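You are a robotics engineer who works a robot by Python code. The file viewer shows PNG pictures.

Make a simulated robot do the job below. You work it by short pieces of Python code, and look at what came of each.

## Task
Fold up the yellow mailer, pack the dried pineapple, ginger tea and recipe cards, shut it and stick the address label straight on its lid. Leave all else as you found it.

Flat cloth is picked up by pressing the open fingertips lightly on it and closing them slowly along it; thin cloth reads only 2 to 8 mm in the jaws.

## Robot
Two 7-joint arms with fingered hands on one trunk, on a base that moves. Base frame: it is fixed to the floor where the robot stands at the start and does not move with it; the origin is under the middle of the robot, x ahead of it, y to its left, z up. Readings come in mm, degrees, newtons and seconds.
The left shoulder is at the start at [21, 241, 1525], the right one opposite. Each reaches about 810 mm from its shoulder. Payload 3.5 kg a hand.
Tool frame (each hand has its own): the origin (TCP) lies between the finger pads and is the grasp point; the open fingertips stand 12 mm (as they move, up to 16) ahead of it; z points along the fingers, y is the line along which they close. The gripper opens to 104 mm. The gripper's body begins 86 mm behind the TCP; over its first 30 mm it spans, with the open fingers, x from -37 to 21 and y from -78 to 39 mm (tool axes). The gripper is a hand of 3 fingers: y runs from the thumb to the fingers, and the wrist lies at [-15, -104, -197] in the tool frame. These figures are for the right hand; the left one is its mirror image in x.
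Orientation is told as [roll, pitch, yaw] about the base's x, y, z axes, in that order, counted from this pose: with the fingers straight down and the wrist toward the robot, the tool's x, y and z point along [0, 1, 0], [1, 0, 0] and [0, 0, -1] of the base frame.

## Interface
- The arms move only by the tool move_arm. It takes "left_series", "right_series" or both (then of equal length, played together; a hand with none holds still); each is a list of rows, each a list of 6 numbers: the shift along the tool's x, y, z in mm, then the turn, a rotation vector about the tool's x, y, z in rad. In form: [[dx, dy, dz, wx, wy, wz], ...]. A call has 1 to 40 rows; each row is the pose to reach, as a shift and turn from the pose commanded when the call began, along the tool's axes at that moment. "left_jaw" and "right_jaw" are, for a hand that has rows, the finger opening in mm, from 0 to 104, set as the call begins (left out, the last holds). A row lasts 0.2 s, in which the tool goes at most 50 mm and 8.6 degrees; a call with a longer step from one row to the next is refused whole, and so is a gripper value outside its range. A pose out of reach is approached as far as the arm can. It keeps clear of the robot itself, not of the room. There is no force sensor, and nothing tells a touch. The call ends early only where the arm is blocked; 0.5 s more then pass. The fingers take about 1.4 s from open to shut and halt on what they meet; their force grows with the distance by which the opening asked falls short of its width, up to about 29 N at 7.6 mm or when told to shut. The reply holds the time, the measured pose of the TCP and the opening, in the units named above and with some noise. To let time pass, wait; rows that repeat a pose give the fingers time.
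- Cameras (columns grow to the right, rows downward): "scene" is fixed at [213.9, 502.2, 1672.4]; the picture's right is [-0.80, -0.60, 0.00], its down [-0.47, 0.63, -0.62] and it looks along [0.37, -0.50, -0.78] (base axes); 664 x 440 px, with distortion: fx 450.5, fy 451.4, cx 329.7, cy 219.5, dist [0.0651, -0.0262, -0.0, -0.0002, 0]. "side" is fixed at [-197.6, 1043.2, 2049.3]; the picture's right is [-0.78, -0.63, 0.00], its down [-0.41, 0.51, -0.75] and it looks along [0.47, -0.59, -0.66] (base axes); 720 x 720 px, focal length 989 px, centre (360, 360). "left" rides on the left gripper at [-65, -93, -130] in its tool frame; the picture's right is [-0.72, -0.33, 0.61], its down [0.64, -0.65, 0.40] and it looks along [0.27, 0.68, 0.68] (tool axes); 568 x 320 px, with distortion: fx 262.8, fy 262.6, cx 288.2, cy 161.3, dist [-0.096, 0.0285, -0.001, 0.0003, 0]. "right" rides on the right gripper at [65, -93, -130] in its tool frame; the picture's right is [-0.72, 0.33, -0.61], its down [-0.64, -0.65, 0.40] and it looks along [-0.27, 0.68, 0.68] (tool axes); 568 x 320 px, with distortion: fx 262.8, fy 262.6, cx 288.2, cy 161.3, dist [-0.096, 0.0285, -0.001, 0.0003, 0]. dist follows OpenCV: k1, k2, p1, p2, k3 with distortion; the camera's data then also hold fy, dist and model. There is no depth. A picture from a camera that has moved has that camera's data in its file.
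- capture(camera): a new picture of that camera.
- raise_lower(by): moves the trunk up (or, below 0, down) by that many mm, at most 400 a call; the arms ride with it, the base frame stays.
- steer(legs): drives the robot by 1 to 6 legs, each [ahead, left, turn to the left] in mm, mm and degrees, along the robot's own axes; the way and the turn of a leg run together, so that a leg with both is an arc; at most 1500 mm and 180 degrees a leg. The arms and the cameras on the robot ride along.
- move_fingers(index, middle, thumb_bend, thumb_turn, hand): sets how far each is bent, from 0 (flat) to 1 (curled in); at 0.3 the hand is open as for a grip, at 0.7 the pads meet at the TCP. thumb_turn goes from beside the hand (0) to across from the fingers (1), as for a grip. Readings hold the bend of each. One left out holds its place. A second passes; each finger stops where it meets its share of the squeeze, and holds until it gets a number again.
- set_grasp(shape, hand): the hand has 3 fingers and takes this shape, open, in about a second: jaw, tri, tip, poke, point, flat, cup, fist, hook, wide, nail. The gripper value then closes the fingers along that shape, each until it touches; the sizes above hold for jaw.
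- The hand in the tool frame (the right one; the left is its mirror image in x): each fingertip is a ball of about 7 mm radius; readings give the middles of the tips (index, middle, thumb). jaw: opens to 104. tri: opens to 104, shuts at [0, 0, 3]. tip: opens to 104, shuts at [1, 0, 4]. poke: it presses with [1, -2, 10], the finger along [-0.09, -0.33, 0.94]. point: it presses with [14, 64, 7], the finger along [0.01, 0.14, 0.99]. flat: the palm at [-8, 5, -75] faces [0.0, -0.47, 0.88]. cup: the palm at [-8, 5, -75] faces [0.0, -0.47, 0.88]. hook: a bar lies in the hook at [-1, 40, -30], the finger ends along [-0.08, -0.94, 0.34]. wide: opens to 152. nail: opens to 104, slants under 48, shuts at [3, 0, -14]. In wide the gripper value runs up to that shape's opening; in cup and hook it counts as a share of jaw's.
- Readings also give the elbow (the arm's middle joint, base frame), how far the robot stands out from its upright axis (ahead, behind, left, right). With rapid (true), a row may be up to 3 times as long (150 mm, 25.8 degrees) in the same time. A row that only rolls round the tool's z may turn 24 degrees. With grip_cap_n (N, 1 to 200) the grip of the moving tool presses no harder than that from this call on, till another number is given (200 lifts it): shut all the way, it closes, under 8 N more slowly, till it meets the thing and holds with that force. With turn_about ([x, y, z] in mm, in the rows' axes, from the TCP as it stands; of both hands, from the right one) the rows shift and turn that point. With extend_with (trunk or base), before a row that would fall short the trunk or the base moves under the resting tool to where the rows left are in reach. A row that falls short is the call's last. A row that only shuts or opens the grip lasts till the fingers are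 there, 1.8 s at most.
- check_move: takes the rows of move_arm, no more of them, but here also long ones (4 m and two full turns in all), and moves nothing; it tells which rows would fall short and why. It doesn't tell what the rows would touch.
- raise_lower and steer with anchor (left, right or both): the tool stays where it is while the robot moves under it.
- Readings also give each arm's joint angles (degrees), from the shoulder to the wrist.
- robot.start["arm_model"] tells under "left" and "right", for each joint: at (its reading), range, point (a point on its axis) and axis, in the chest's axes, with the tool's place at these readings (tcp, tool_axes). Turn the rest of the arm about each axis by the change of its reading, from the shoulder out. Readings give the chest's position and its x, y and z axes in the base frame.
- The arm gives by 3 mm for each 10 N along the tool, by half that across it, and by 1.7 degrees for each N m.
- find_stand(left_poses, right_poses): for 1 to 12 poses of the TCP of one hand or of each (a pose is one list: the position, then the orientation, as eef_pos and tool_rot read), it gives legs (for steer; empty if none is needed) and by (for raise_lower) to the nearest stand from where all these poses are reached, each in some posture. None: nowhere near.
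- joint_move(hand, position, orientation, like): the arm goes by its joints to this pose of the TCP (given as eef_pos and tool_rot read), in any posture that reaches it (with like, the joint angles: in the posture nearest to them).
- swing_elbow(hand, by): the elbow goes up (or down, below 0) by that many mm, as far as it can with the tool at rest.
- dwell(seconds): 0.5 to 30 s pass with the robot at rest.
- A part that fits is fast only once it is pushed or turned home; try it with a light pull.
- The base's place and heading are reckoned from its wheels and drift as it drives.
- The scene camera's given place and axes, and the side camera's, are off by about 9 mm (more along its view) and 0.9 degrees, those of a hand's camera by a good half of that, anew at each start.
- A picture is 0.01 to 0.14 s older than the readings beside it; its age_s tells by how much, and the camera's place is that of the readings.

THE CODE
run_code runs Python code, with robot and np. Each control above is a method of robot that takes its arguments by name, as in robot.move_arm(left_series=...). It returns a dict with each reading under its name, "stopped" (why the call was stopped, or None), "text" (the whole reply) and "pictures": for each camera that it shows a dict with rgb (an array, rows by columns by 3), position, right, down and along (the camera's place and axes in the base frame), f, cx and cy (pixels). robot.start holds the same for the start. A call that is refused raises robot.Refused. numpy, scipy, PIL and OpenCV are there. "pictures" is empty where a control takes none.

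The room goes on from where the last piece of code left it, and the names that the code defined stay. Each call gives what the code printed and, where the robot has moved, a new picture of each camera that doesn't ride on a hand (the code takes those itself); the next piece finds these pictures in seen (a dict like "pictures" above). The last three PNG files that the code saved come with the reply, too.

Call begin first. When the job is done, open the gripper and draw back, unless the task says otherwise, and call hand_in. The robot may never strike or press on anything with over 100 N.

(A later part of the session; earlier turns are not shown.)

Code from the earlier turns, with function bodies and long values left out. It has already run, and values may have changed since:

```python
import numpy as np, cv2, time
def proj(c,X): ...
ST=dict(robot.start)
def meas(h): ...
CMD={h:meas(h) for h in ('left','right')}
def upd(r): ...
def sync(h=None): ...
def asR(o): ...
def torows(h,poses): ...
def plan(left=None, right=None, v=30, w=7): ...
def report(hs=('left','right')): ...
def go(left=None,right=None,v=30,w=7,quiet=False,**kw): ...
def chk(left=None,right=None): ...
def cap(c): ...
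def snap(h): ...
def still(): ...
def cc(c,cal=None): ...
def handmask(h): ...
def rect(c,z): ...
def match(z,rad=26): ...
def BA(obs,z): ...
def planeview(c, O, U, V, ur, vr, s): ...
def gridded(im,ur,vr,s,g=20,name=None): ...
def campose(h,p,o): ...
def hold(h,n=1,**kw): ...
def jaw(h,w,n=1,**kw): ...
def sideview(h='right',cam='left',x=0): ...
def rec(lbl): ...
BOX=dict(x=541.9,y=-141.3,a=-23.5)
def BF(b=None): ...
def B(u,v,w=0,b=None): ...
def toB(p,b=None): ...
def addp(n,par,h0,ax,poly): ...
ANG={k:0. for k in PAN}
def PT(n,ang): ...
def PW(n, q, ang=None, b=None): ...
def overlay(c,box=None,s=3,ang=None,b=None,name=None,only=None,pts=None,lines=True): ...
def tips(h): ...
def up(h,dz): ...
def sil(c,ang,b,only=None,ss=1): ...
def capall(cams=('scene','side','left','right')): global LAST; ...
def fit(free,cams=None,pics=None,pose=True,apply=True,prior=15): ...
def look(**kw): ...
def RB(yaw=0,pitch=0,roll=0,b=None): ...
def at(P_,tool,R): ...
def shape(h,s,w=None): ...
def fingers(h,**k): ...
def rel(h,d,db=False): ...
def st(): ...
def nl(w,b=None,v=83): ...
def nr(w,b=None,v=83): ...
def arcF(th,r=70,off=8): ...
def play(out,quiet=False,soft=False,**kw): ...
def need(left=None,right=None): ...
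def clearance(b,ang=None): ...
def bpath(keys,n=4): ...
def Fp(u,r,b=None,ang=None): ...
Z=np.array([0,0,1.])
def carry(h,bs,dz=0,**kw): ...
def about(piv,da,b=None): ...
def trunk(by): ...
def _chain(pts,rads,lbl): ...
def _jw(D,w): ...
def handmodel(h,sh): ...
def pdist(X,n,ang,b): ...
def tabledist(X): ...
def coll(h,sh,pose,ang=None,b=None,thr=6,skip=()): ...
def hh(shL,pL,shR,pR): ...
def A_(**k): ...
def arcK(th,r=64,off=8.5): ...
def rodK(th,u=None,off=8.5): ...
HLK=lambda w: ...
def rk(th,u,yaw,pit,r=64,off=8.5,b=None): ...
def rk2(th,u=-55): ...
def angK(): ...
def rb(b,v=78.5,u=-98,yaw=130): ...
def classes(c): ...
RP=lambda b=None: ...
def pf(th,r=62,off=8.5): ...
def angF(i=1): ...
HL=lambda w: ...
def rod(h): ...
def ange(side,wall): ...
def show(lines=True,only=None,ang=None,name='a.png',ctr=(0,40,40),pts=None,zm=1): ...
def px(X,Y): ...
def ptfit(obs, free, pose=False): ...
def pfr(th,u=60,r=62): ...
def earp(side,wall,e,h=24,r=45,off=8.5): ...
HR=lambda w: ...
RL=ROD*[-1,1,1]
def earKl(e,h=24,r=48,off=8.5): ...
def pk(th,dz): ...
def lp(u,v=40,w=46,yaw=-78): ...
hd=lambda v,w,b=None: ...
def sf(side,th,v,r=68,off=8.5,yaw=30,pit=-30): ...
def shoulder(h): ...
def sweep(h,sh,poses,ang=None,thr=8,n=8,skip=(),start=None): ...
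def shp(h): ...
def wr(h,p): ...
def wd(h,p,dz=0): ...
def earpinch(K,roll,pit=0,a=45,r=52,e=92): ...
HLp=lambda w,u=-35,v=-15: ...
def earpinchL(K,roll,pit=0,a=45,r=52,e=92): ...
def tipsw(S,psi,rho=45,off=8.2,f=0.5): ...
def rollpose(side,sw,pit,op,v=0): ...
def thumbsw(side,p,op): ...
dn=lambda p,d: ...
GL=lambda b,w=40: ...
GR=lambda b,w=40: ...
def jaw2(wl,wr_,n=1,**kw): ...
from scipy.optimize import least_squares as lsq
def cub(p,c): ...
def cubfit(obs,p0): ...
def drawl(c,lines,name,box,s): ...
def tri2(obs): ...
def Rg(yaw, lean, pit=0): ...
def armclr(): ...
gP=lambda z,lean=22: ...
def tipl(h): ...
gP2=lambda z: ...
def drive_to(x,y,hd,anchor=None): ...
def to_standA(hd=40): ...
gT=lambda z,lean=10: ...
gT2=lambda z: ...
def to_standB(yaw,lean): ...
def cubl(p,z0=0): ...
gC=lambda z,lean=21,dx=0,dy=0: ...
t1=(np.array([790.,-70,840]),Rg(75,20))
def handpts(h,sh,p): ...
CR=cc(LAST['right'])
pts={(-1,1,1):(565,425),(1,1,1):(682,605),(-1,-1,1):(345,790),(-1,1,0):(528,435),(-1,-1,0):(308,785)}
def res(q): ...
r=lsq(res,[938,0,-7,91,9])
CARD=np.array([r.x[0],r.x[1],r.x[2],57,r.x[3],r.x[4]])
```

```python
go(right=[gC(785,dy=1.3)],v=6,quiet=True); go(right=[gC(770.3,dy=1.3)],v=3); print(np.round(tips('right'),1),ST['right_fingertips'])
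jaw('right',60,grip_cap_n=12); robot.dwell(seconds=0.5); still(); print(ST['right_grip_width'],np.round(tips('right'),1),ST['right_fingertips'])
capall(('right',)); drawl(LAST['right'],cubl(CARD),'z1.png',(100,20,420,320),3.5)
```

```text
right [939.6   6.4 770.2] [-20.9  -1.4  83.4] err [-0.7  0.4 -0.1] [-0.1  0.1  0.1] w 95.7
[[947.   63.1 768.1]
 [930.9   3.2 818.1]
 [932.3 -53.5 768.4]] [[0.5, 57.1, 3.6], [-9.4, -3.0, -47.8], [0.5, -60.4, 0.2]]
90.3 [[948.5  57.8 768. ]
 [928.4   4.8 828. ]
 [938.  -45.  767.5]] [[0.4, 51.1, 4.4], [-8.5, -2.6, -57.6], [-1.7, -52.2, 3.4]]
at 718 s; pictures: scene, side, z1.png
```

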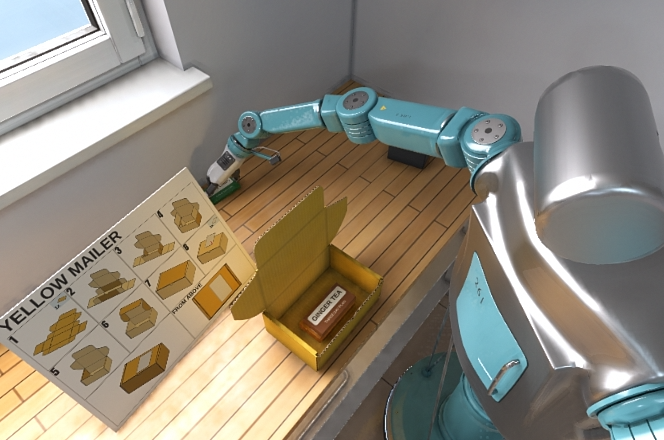

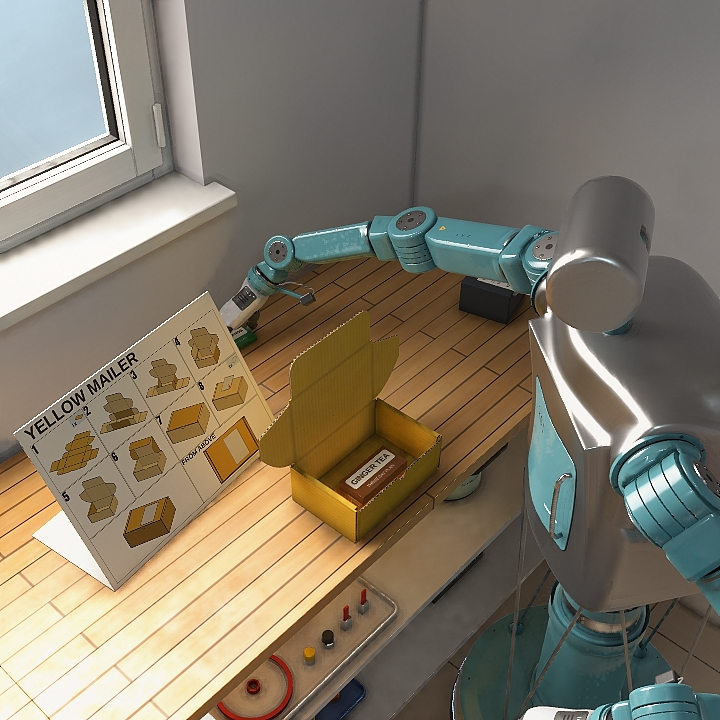

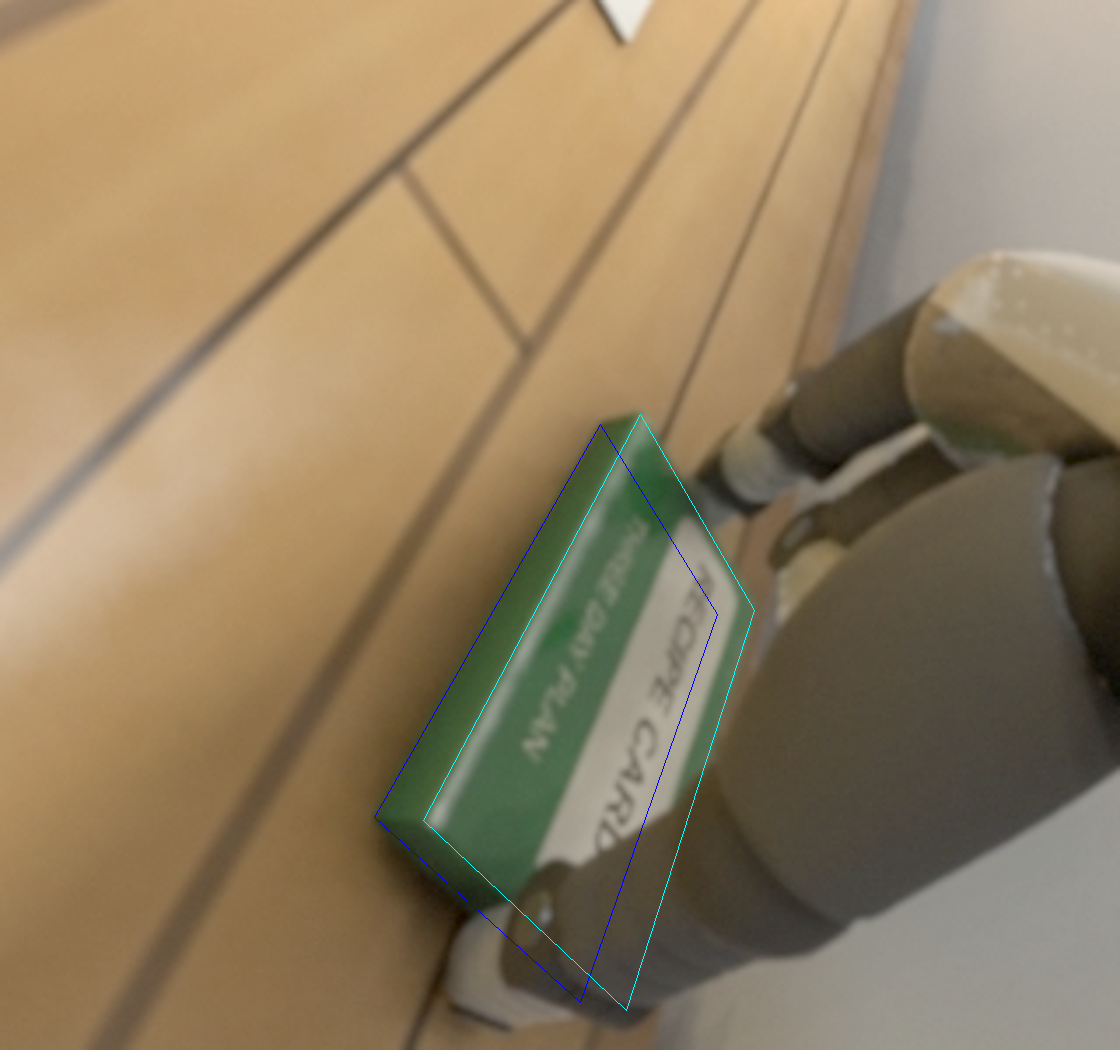

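```python
R_=CMD['right'][1]; p=CMD['right'][0]
go(right=[(p+[0,0,5],R_)],v=2,quiet=True); print(ST['right_grip_width'])
go(right=[(p+[-60,-20,6],R_)],v=8,quiet=True); print(ST['right_grip_width'])
go(right=[(p+[-170,-160,6],R_)],v=14,quiet=True); print(ST['right_grip_width'],armclr())
go(right=[(p+[-170,-160,0.5],R_)],v=2); print(ST['right_grip_width'])
jaw('right',104)
go(right=[up('right',50)],v=10,quiet=True)
CARD2=CARD.copy(); CARD2[:2]+=[-170,-160]
capall(('right',)); drawl(LAST['right'],cubl(CARD2),'z1.png',(100,20,420,320),3.5)
```

```text
90.2
90.2
93.3 {'elbow': [527.0, -379.0, 1143.0], 'disp': 168, 'box': 249, 'wall': 234}
right [ 771.5 -153.4  771.9] [-21.   -1.7  83.4] err [1.2 0.6 1.1] [ 0.2 -0.   0.1] w 93.3
93.3
at 731 s; pictures: scene, side, z1.png
```

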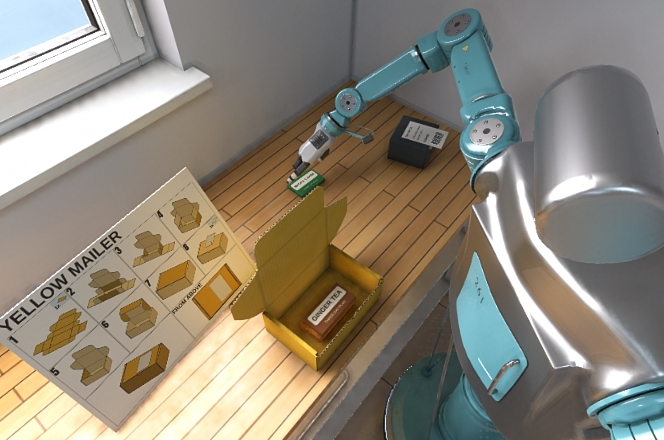

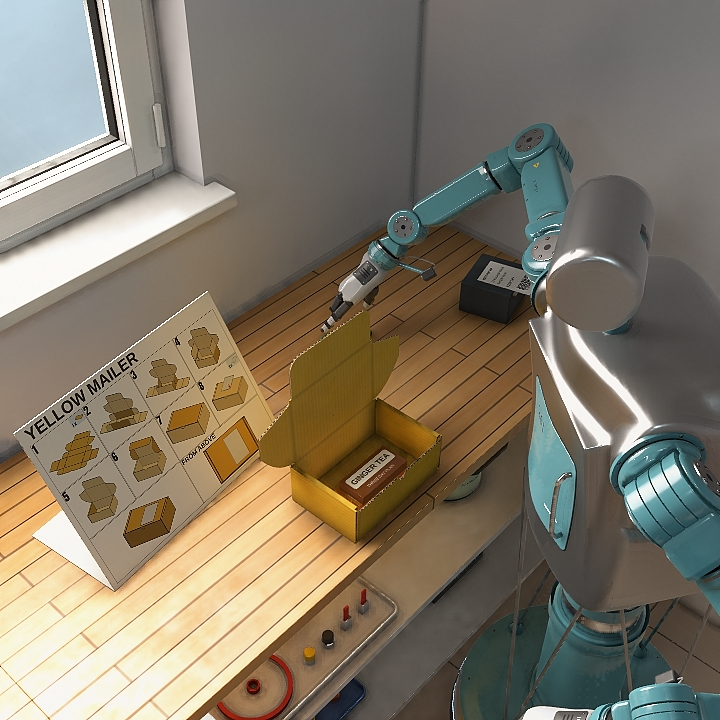

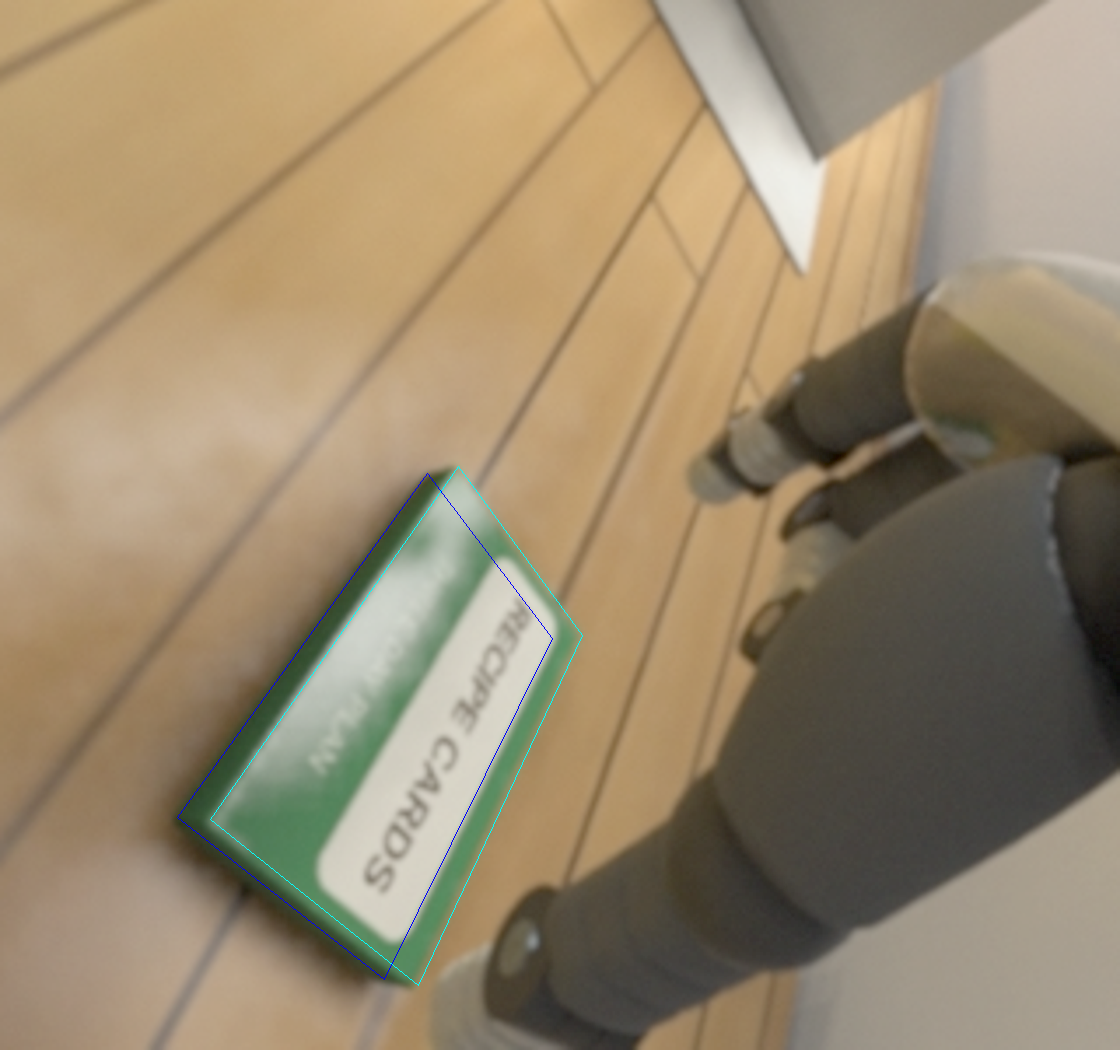

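```python
shape('right','jaw',76)
gD=lambda z:(np.array([CARD2[0],CARD2[1],z]),Rg(CARD2[2],0))
print(need(right=[gD(815),gD(772)]),sweep('right',76,[gD(815)],thr=30))
go(right=[gD(815)],v=15,w=6); print(armclr())
capall(('right',)); drawl(LAST['right'],cubl(CARD2)+tipl('right'),'z2.png',(100,20,420,320),3)
go(right=[gD(785)],v=8,quiet=True); go(right=[gD(771.5)],v=3); print(np.round(tips('right'),1))
jaw('right',0,grip_cap_n=14); print(ST['right_grip_width'],np.round(tips('right'),1))
GRIP_C=meas('right')
go(right=[gD(785)],v=3,quiet=True); print(ST['right_grip_width'])
capall(('right',)); drawl(LAST['right'],cubl(CARD2,13),'z1.png',(100,20,420,320),3)
```

```text
right jaw [0.41, 0.41, 0.42, 0.99] [[5.8, 44.8, 4.1], [-10.5, 44.6, 3.5], [0.5, -45.2, 2.6]]
True {}
right [ 770.5 -154.6  816.2] [ 0.2  0.  -6.9] err [0.2 0.7 1.2] [ 0.2 -0.  -0.2] w 75.3
{'elbow': [530.0, -376.0, 1127.0], 'disp': 247, 'box': 162, 'wall': 237}
right [ 769.7 -154.8  772.7] [ 0.1  0.1 -6.7] err [-0.6  0.5  1.2] [ 0.1  0.1 -0. ] w 75.3
[[ 814.9 -154.3  768.5]
 [ 812.8 -170.4  769.1]
 [ 724.9 -149.   770.2]]
52.3 [[ 803.  -152.2  768.2]
 [ 801.8 -168.9  767.6]
 [ 734.8 -151.4  769.2]]
52.0
at 745 s; pictures: scene, side, z2.png, z1.png
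```

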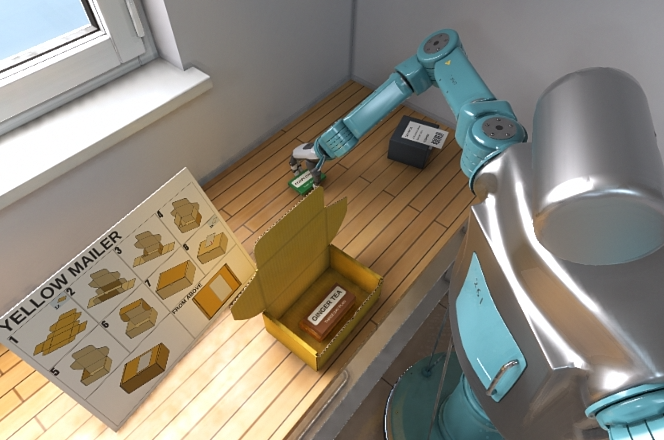

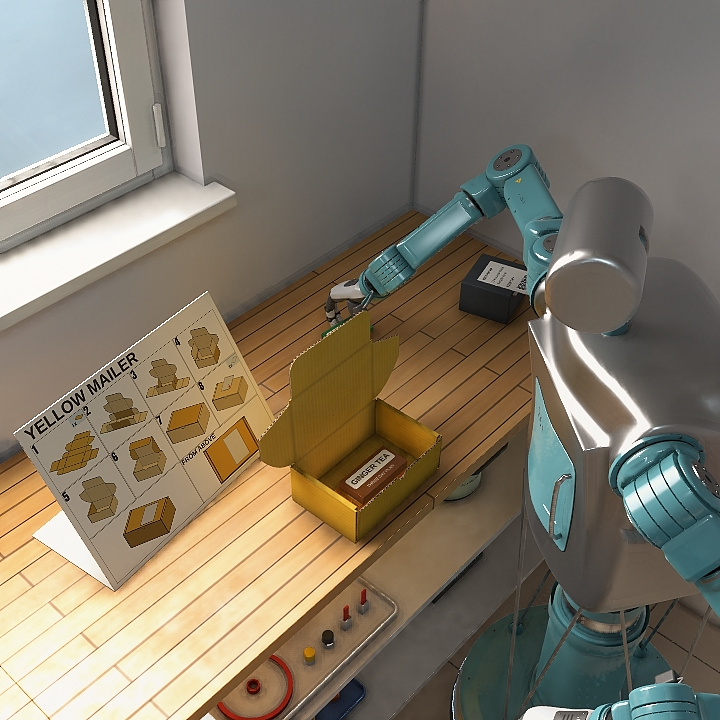

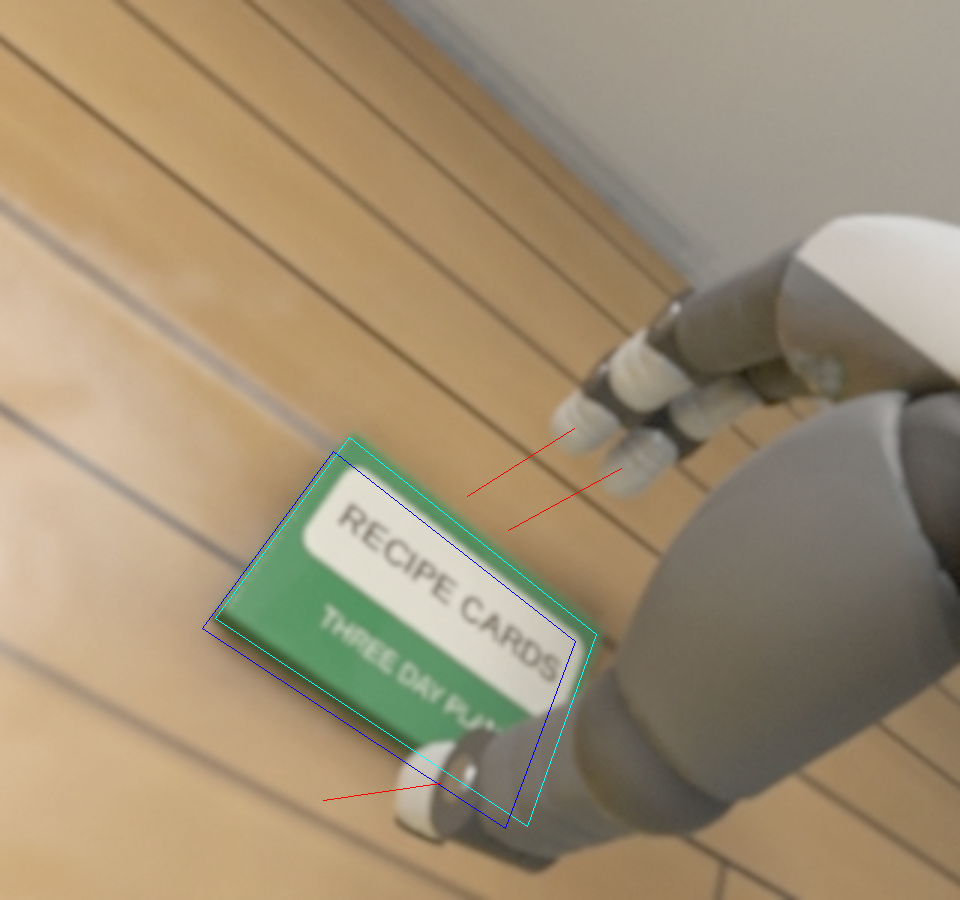

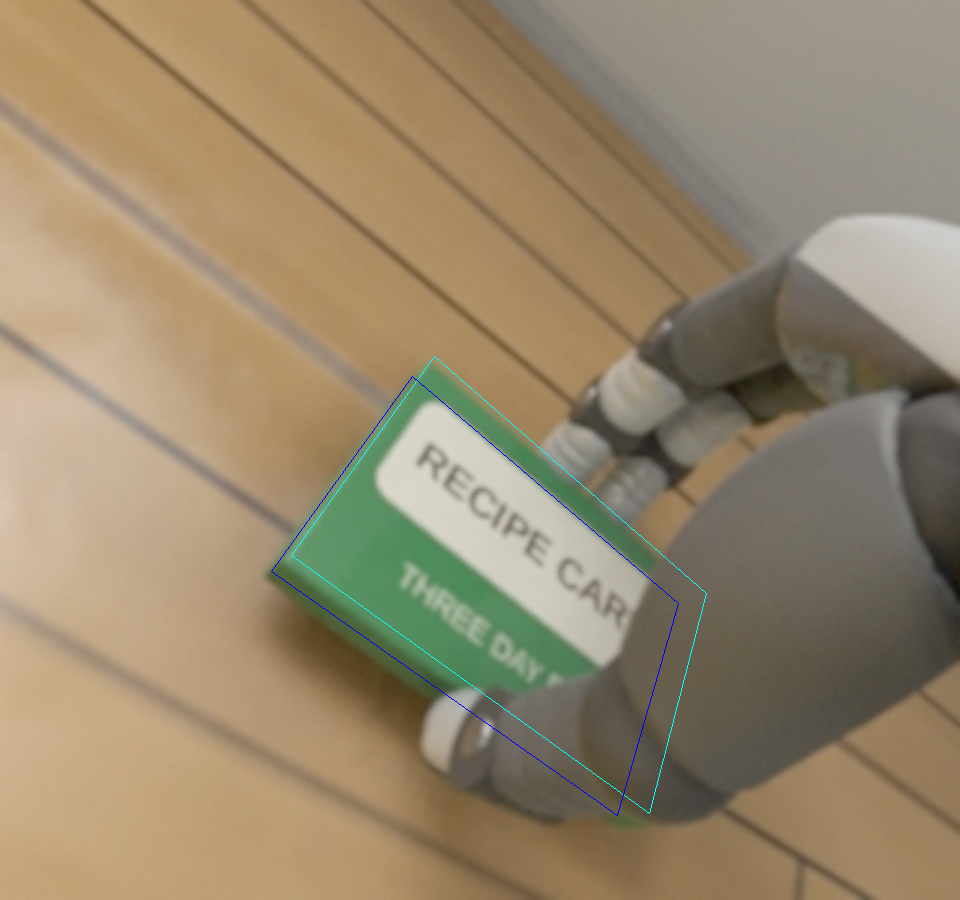

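```python
go(right=[gD(830)],v=10,quiet=True)
trunk(48)
p=(np.array([690.,-200,870]),Rg(15,0)); print(need(right=[p]),wd('right',p))
go(right=[p],v=18,w=5,quiet=True); print(armclr(),ST['right_grip_width'])
to_standB(4,0)
capall()
TEB=np.array([*B(0,-7,0)[:2],BOX['a'],55,114,18.])
drawl(LAST['right'],cubl(TEB,22),'z1.png',(0,0,400,260),3)
drawl(LAST['side'],cubl(TEB,22),'z2.png',(280,390,460,550),6)
```

```text
stopped None [133.3, -8.0, 1191.5]
left [-31.5 445.  904.6] [ 0.1 -0.1 16.9] err [ 0.5  0.2 -0.2] [-0.1 -0.  -0. ] w 41.5
right [ 770.6 -156.   828.3] [ 0.   0.1 -6.7] err [ 0.3 -0.7 -1.7] [ 0.   0.1 -0. ] w 52.0
True 308
{'elbow': [438.0, -437.0, 1193.0], 'disp': 257, 'box': 226, 'wall': 172} 52.0
drive None [100.7, -47.1, 22.9] [ 689. -202.  870.] [181. 450. 902.]
{'elbow': [465.0, -466.0, 1177.0], 'disp': 256, 'box': 228, 'wall': 144} 51.5
drive None [100.0, -50.8, 6.4] [ 689. -202.  871.] [321. 406. 905.]
{'elbow': [444.0, -459.0, 1170.0], 'disp': 255, 'box': 228, 'wall': 150} 51.6
{'elbow': [440.0, -453.0, 1158.0], 'disp': 287, 'box': 241, 'wall': 156}
drive None [51.4, 143.3, 6.0] [471.  36. 894.] [273. 601. 904.]
{'elbow': [391.0, -258.0, 1156.0], 'disp': 343, 'box': 205, 'wall': 350} 51.3
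at 761 s; pictures: scene, side, z1.png, z2.png
```

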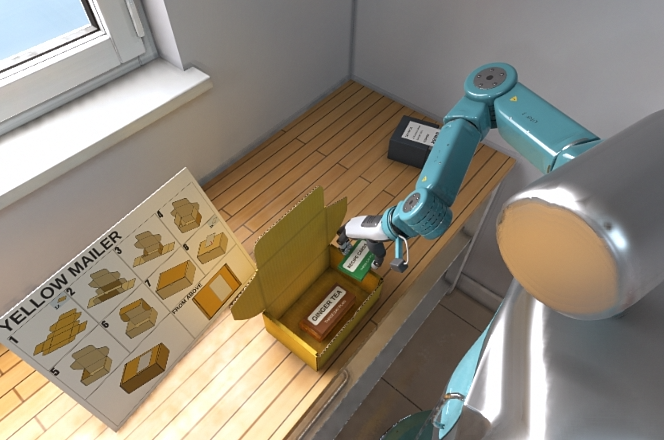

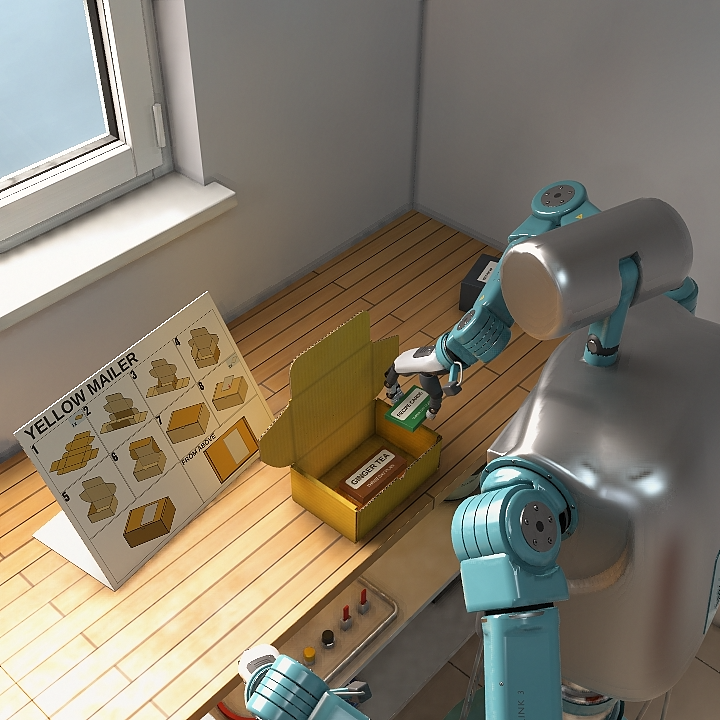

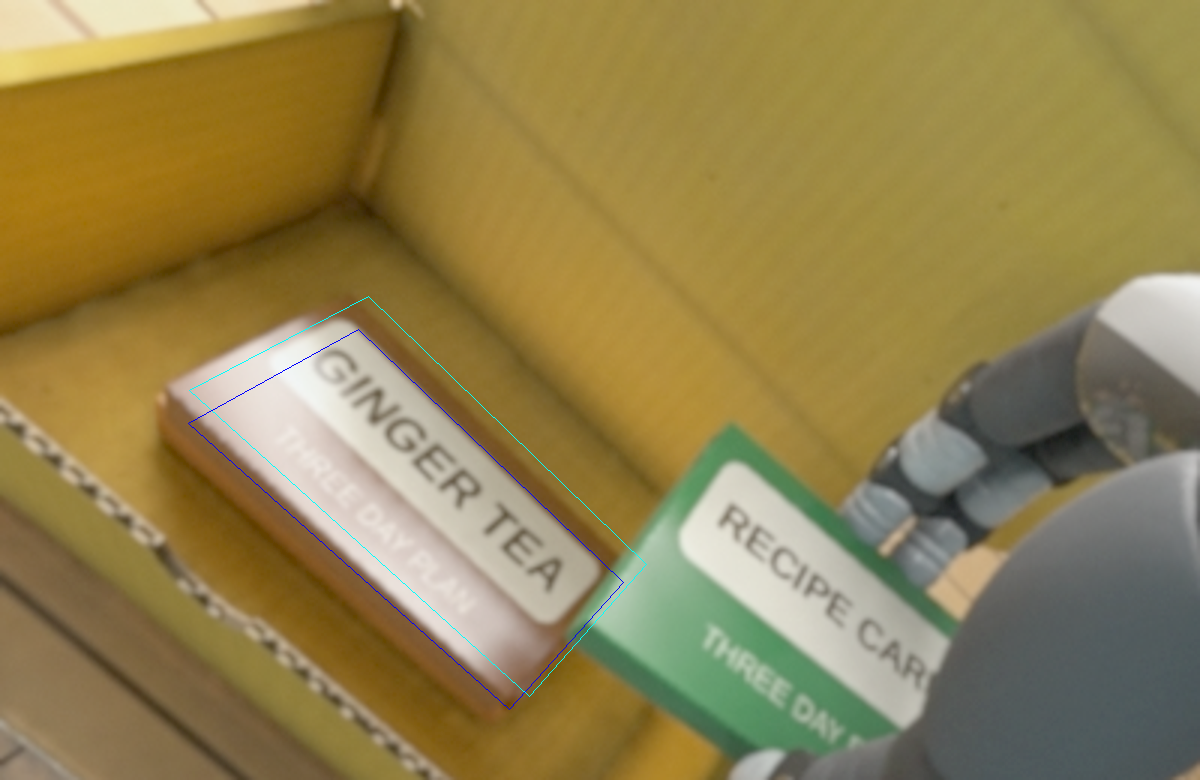

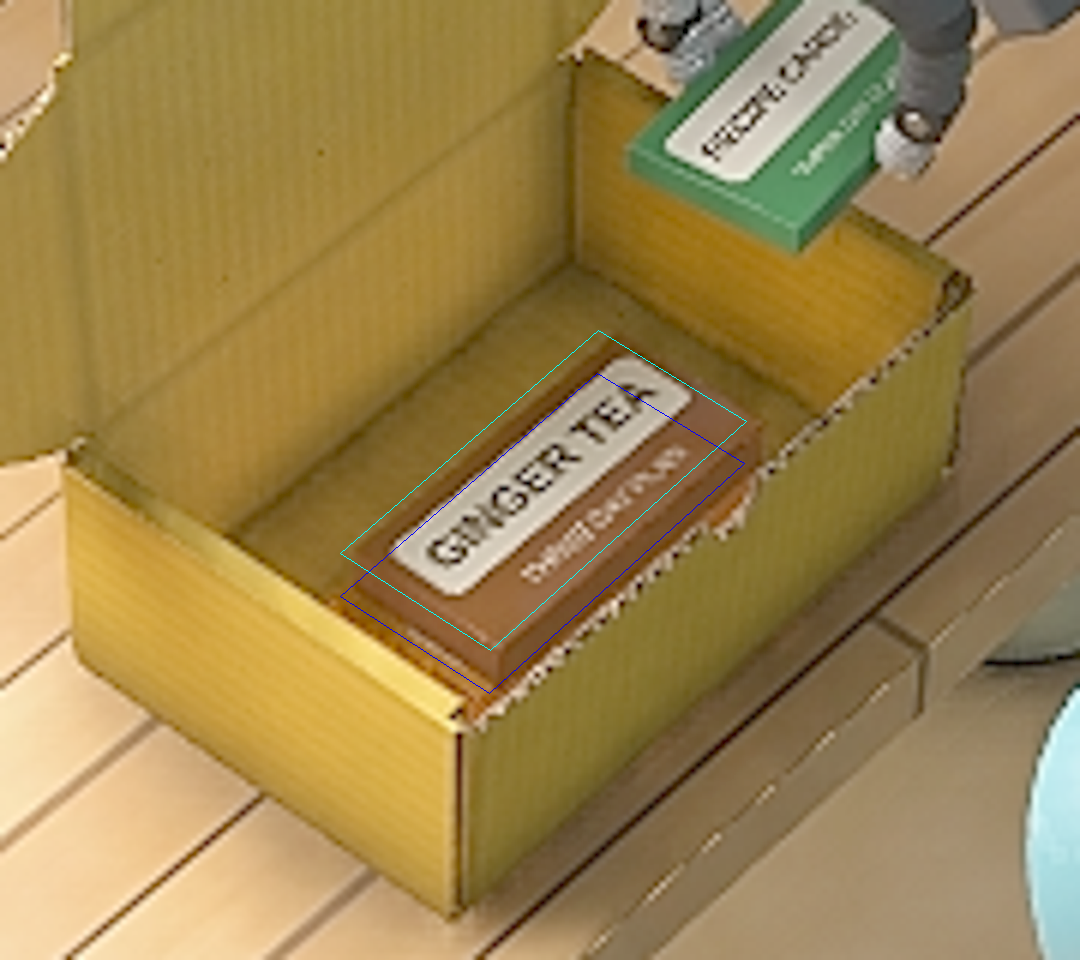

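```python
Rb=Rg(BOX['a'],0)
q2=(B(-3,-10,125),Rb); q3=(B(-3,-10,47.5),Rb)
print(need(right=[q2,q3]),sweep('right',56,[q2,q3],thr=10))
go(right=[q2],v=20,quiet=True); print(armclr())
go(right=[(B(-3,-10,60),Rb)],v=10,quiet=True)
go(right=[q3],v=3); print(ST['right_grip_width'])
jaw('right',70)
go(right=[(B(-3,-11,75),Rb),(B(-3,-25,140),Rb)],v=12); print(armclr())
look(ctr=(0,0,40),zm=1.3,lines=False)
```

```text
True {}
{'elbow': [437.0, -152.0, 1135.0], 'disp': 368, 'box': 177, 'wall': 457}
right [482.4 129.7 812.7] [ 0.  -0.1 -1.9] err [0.7 1.1 1.9] [-0.  -0.1  0.1] w 51.3
51.3
right [467.4 129.8 901.9] [-0.1  0.1 -1.9] err [ 0.7  0.7 -1.4] [-0.1  0.1  0.1] w 68.5
{'elbow': [438.0, -148.0, 1144.0], 'disp': 377, 'box': 187, 'wall': 461}
at 769 s; pictures: scene, side, a.png
```

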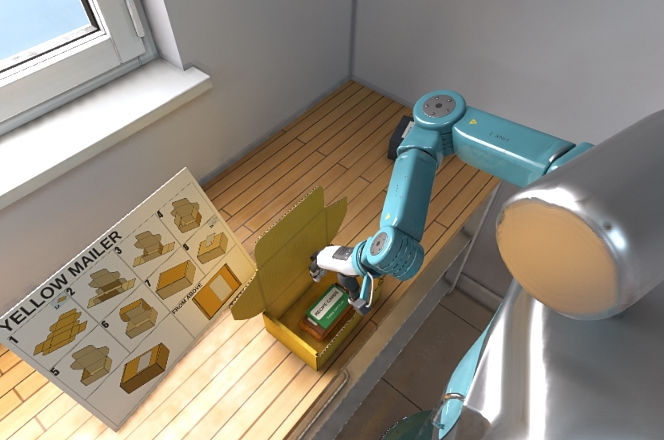

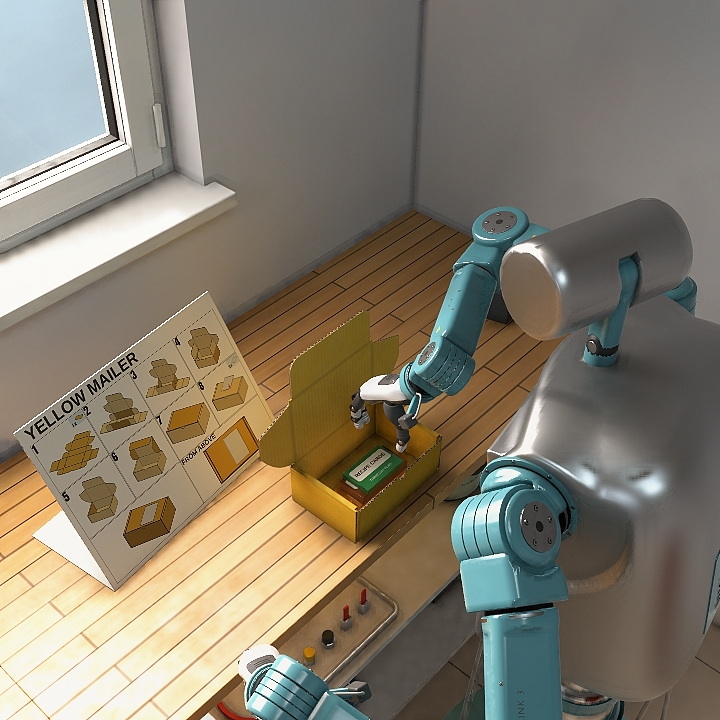

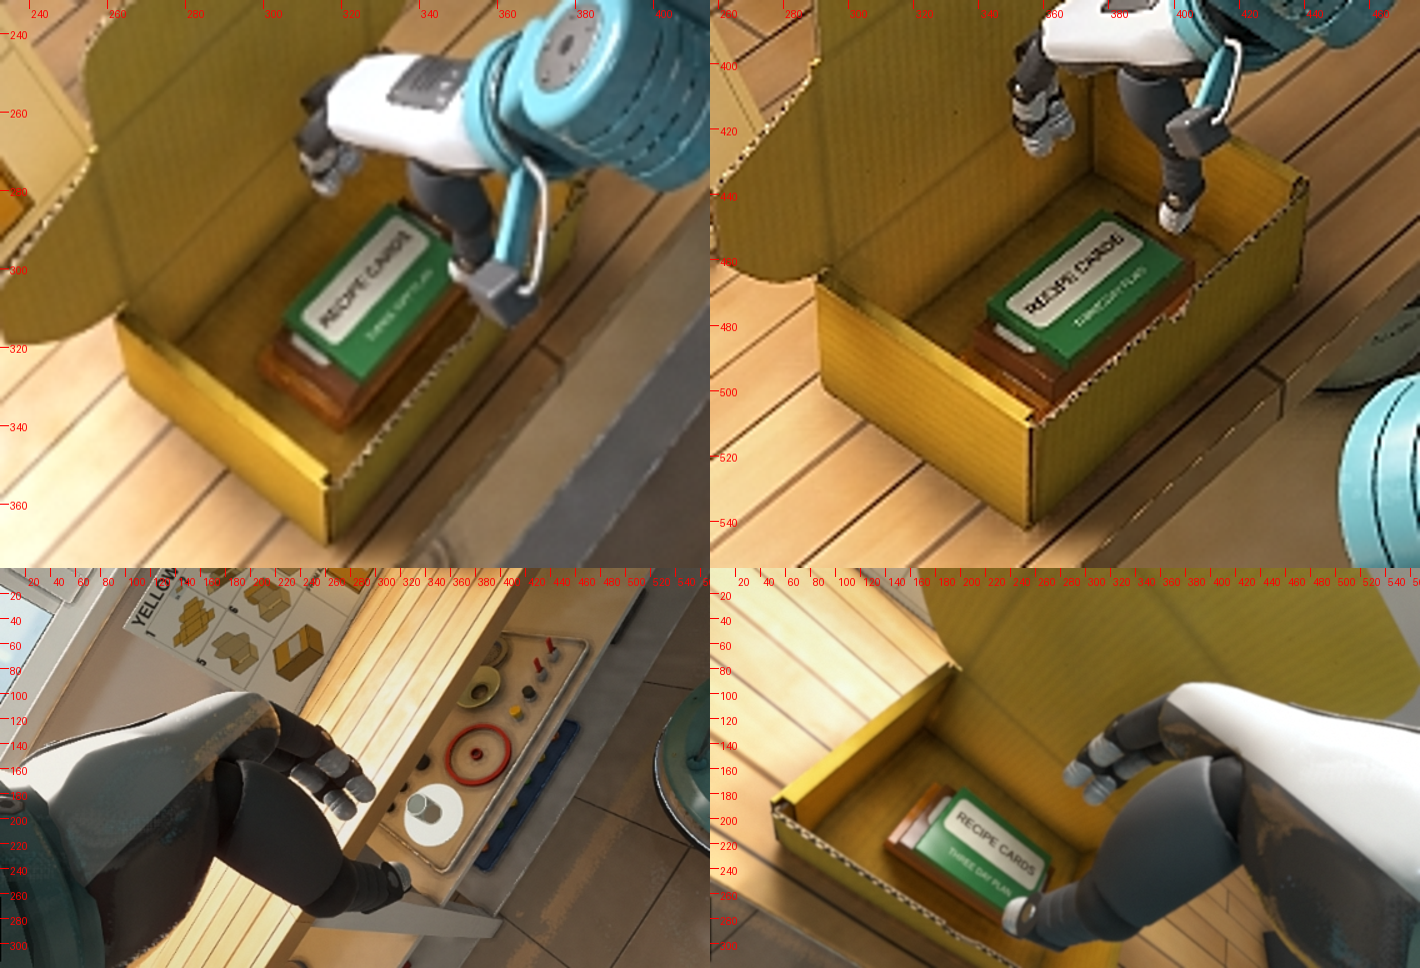

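```python
go(right=[(B(130,-80,160),RB(50,0))],v=25,quiet=True); print(armclr())
drive_to(45,135,-2)
trunk(130)
pr=(B(190,-60,170),RB(60,0)); pl=(B(-190,-60,170),RB(-60,0))
print(need(left=[pl],right=[pr]))
go(right=[pr],quiet=True); go(left=[pl],quiet=True); print(armclr(),ST['stands out'])
capall()
b0=dict(BOX)
fit([],pose=True,cams=['scene','side']); bw=dict(BOX)
fit([],pose=True,cams=['left','right']); bo=dict(BOX)
show(ctr=(0,20,90))
```

```text
STOP: None | ['right hand out of reach, approached as far as the arm can: row 5 (row 5: joint 4 at its end (1 is at the shoulder); short by 11.0 mm and 3.0 degrees)']
right [436.7  57.3 914. ] [-0.2 -0.1 26.4] err [29.6 59.2 -9.3] [ -0.1  -0.2 -21.6] w 68.5
Traceback (most recent call last):
  File "code153", line 1, in <module>
    go(right=[(B(130,-80,160),RB(50,0))],v=25,quiet=True); print(armclr())
    ~~^^^^^^^^^^^^^^^^^^^^^^^^^^^^^^^^^^^^^^^^^^^^^^^^^^^
  File "code5", line 41, in go
    return play(plan(f(left),f(right),v,w),quiet,**kw)
  File "code34", line 5, in play
    if not ok and not soft: raise RuntimeError('move stopped')
                            ^^^^^^^^^^^^^^^^^^^^^^^^^^^^^^^^^^
RuntimeError: move stopped
at 770 s; pictures: scene, side
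```

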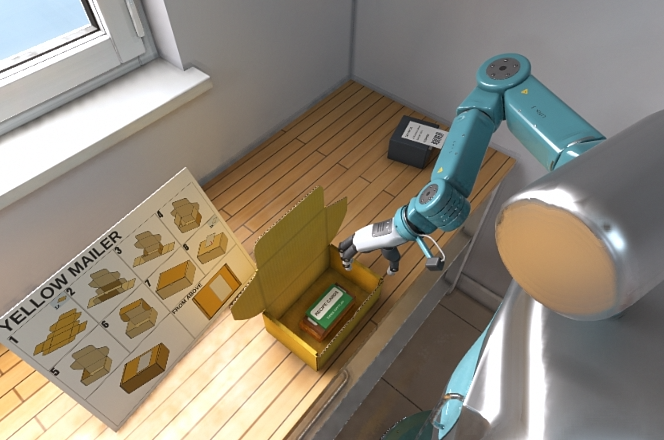

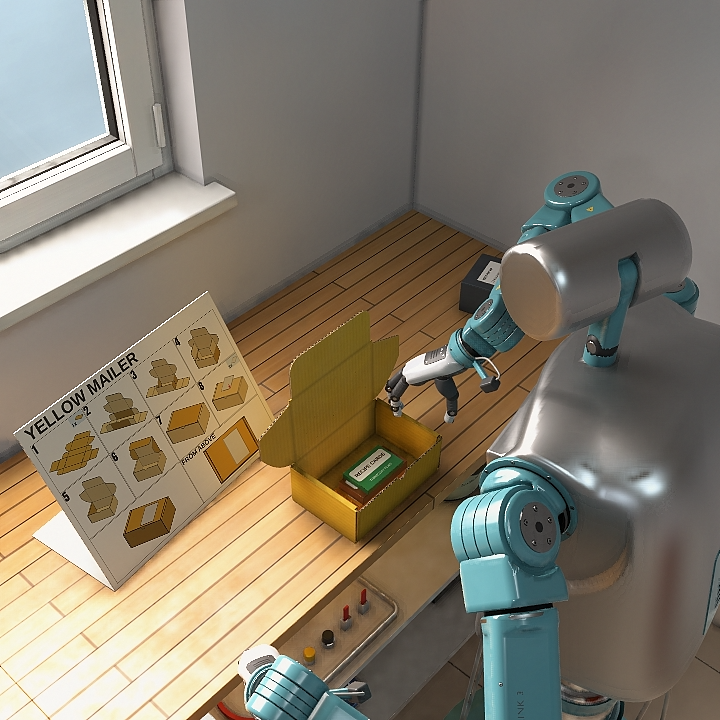

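```python
sync()
trunk(140)
drive_to(45,135,-2)
pr=(B(190,-50,150),RB(60,0)); pl=(B(-190,-50,150),RB(-60,0))
print(need(left=[pl],right=[pr]),wd('left',pl),wd('right',pr))
go(right=[pr],quiet=True); go(left=[pl],quiet=True); print(armclr(),ST['stands out'])
capall()
b0=dict(BOX)
fit([],pose=True,cams=['scene','side']); bw=dict(BOX)
fit([],pose=True,cams=['left','right']); bo=dict(BOX)
show(ctr=(0,20,90))
```

```text
stopped None [67.6, 147.4, 1332.4]
left [273.2 601.2 903.8] [  0.1   0.  -24.1] err [ 0.  -0.3 -0.1] [0. 0. 0.] w 41.5
right [436.1  57.1 911.3] [-0.1  0.  26.3] err [-0.6 -0.2 -2.7] [ 0.   0.1 -0.1] w 68.5
drive None [42.0, 139.8, -1.9] [413.  -6. 912.] [329. 556. 904.]
True 393 393
{'elbow': [292.0, -312.0, 1325.0], 'disp': 356, 'box': 259, 'wall': 291} [451.0, 240.0, 441.0, 517.0]
fit {'x': 491.5, 'y': 125.7, 'a': -2.1} {} cost 876
fit {'x': 491.1, 'y': 129.5, 'a': -1.4} {} cost 222
at 779 s; pictures: scene, side, a.png
```

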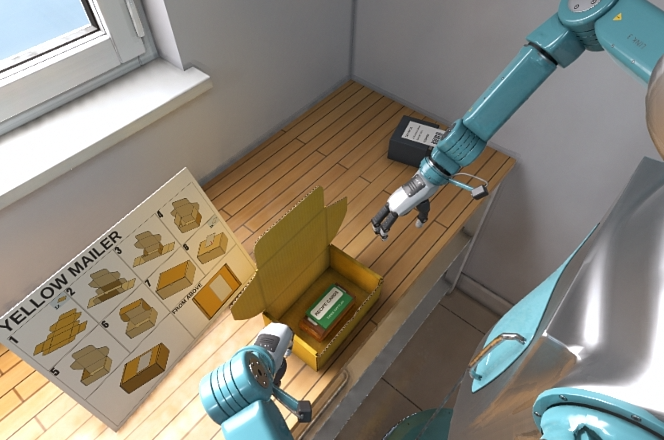

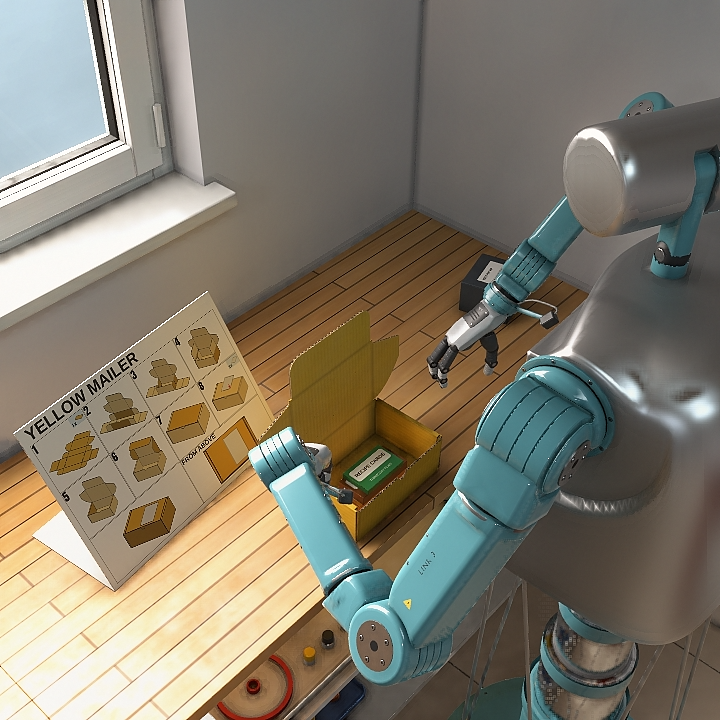

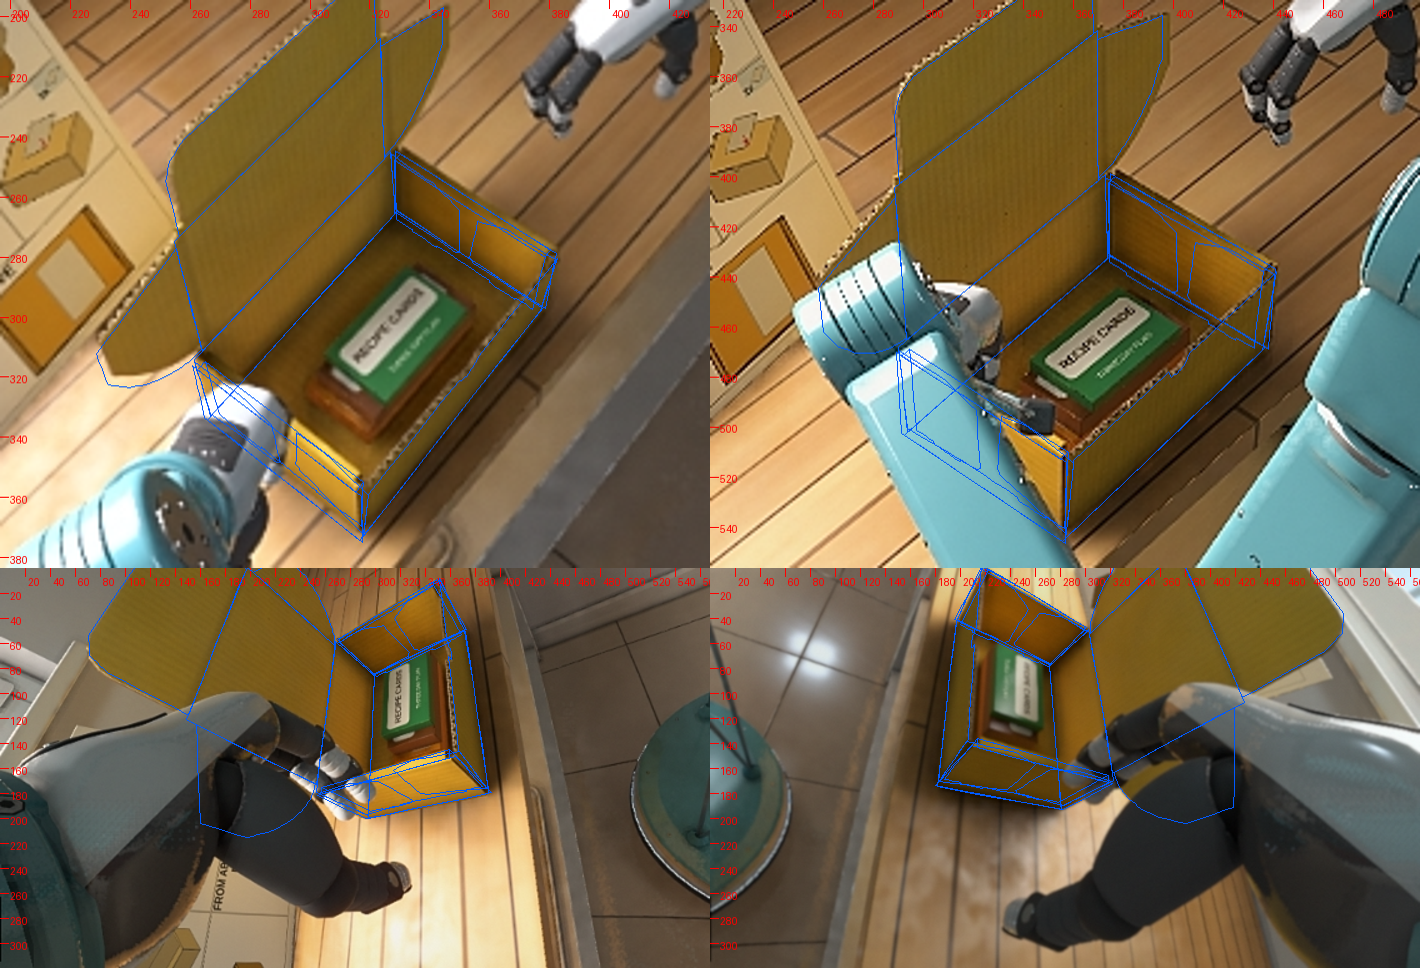

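```python
cc0=cc
DRIFT=dict(c=np.array([bw['x'],bw['y'],0.]),d=np.array([bo['x']-bw['x'],bo['y']-bw['y'],0.]),a=0.5)
def w2o(P_):
    a=np.radians(DRIFT['a']); Rz=np.array([[np.cos(a),-np.sin(a),0],[np.sin(a),np.cos(a),0],[0,0,1]])
    return (np.array(P_)-DRIFT['c'])@Rz.T+DRIFT['c']+DRIFT['d'],Rz
def cc(c,cal=None):
    o=dict(cc0(c,cal))
    if o['name'] in ('scene','side'):
        o['position'],Rz=w2o(o['position'])
        for k in ('right','down','along'): o[k]=Rz@np.array(o[k])
    return o
fit(['K','lid'],pose=True)
def lidvw(lam,a,off=0,tau=0,r=0,toff=0):
    K=np.radians(ANG['K']); l=np.radians(lam); t=np.radians(lam+tau)
    p=np.array([70+81.5*np.cos(K),81.5*np.sin(K)])+a*np.array([-np.sin(l),np.cos(l)])+off*np.array([np.cos(l),np.sin(l)])
    return p+r*np.array([-np.sin(t),np.cos(t)])+toff*np.array([np.cos(t),np.sin(t)])
LA=lambda lam,**k:A_(lid=lam-(ANG['K']-90),**k)
def supp(lam,a=110,u=-3): 
    v,w=lidvw(lam,a,-8.2); return at(B(u,v,w),RL,RB(-35,-50))
def tuckp(lam,tau,r=62,op=80,pit=0,u=0,yaw=0):
    v,w=lidvw(lam,136.5,0,tau,r,8.2); return at(B(u,v,w),np.array([-2.5,op/2+7.3,3.8]),RB(yaw,pit))
print(wd('left',supp(3)),np.round(toB(wr('left',supp(3)))))
for lam,tau in [(-1,-12),(0,0),(6,25),(7,50),(7,75),(6,102)]:
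    p=tuckp(lam,tau); print(lam,tau,wd('right',p),coll('right',80,p,LA(lam,tuck=max(tau,0)),thr=5),coll('left','rod',supp(lam),LA(lam,tuck=max(tau,0)),thr=12),hh('rod',supp(lam),80,p)[0])
```

```text
fit {'x': 490.9, 'y': 129.3, 'a': -1.6} {'K': 86.1, 'lid': 2.7} cost 1095
505 [-174. -136.  147.]
-1 -12 439 {} {'lid:ind2': 0} 77
0 0 425 {'tuck:ind1': -2, 'tuck:mid2': -1} {'lid:ind2': 0} 76
6 25 389 {'tuck:ind2': -1, 'tuck:mid2': -1} {'lid:ind2': 0} 73
7 50 375 {'tuck:ind2': 0, 'tuck:mid2': -1} {'lid:ind2': 0} 61
7 75 374 {'tuck:ind2': 0, 'tuck:mid2': 0} {'lid:ind2': 0} 42
6 102 386 {'tuck:ind2': 1, 'tuck:mid2': 0} {'lid:ind2': 0, 'tuck:ind0': 6, 'tuck:mid0': 8, 'tuck:palm0': 6} 20
at 779 s; pictures: none, as the robot has not moved
```

```python
rod('left')
s0=supp(30); s1=supp(4)
p0=tuckp(-1,-12,pit=-6); pA=(B(60,-20,330),RB(20,0)); pB=(p0[0]+Z*50,p0[1])
print(need(left=[s0,s1]),need(right=[pA,pB,p0]),sweep('left','rod',[s0,s1],thr=12),sweep('right',80,[pA,pB,p0],thr=10))
go(right=[pA,pB],right_jaw=80,grip_cap_n=200,quiet=True); go(right=[p0],v=12); print(armclr())
go(left=[s0],quiet=True); go(left=[s1],v=10)
print(np.round(toB(tips('left')[0]),1),np.round(toB(tips('right')[0]),1))
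look(ctr=(0,50,170))
```

```text
left point [0.28, 0.96, 0.98, 0.65] [[-13.6, 62.6, -1.1], [8.9, -8.1, -52.1], [-17.7, 33.6, -26.4]]
left [0.0, 1.0, 0.99, 0.87] [[-11.3, 94.2, -21.9], [9.1, -6.7, -57.1], [-18.8, 30.6, -25.6]]
[[-11.7, 97.2, -25.0], [9.1, -6.7, -57.1], [-18.8, 30.6, -25.6]]
True True {'F:thu0': (10, np.float64(1.0)), 'lid:ind2': (10, np.float64(2.0))} {'tuck:ind2': (9, np.float64(2.75)), 'tuck:ind1': (6, np.float64(3.0))}
right [ 542.6  130.3 1038.6] [ 0.  -5.8 -1.6] err [-0.8 -0.   0.1] [0.  0.2 0. ] w 79.4
{'elbow': [371.0, -143.0, 1317.0], 'disp': 536, 'box': 225, 'wall': 463}
left [523.5 164.8 864. ] [  0.  -50.  -36.5] err [ 0.1 -0.6  1.1] [-0.  -0.   0.1] w 52.2
[ -2.   60.4 191.2] [-10.3  98.6 277.1]
at 791 s; pictures: scene, side, a.png
```

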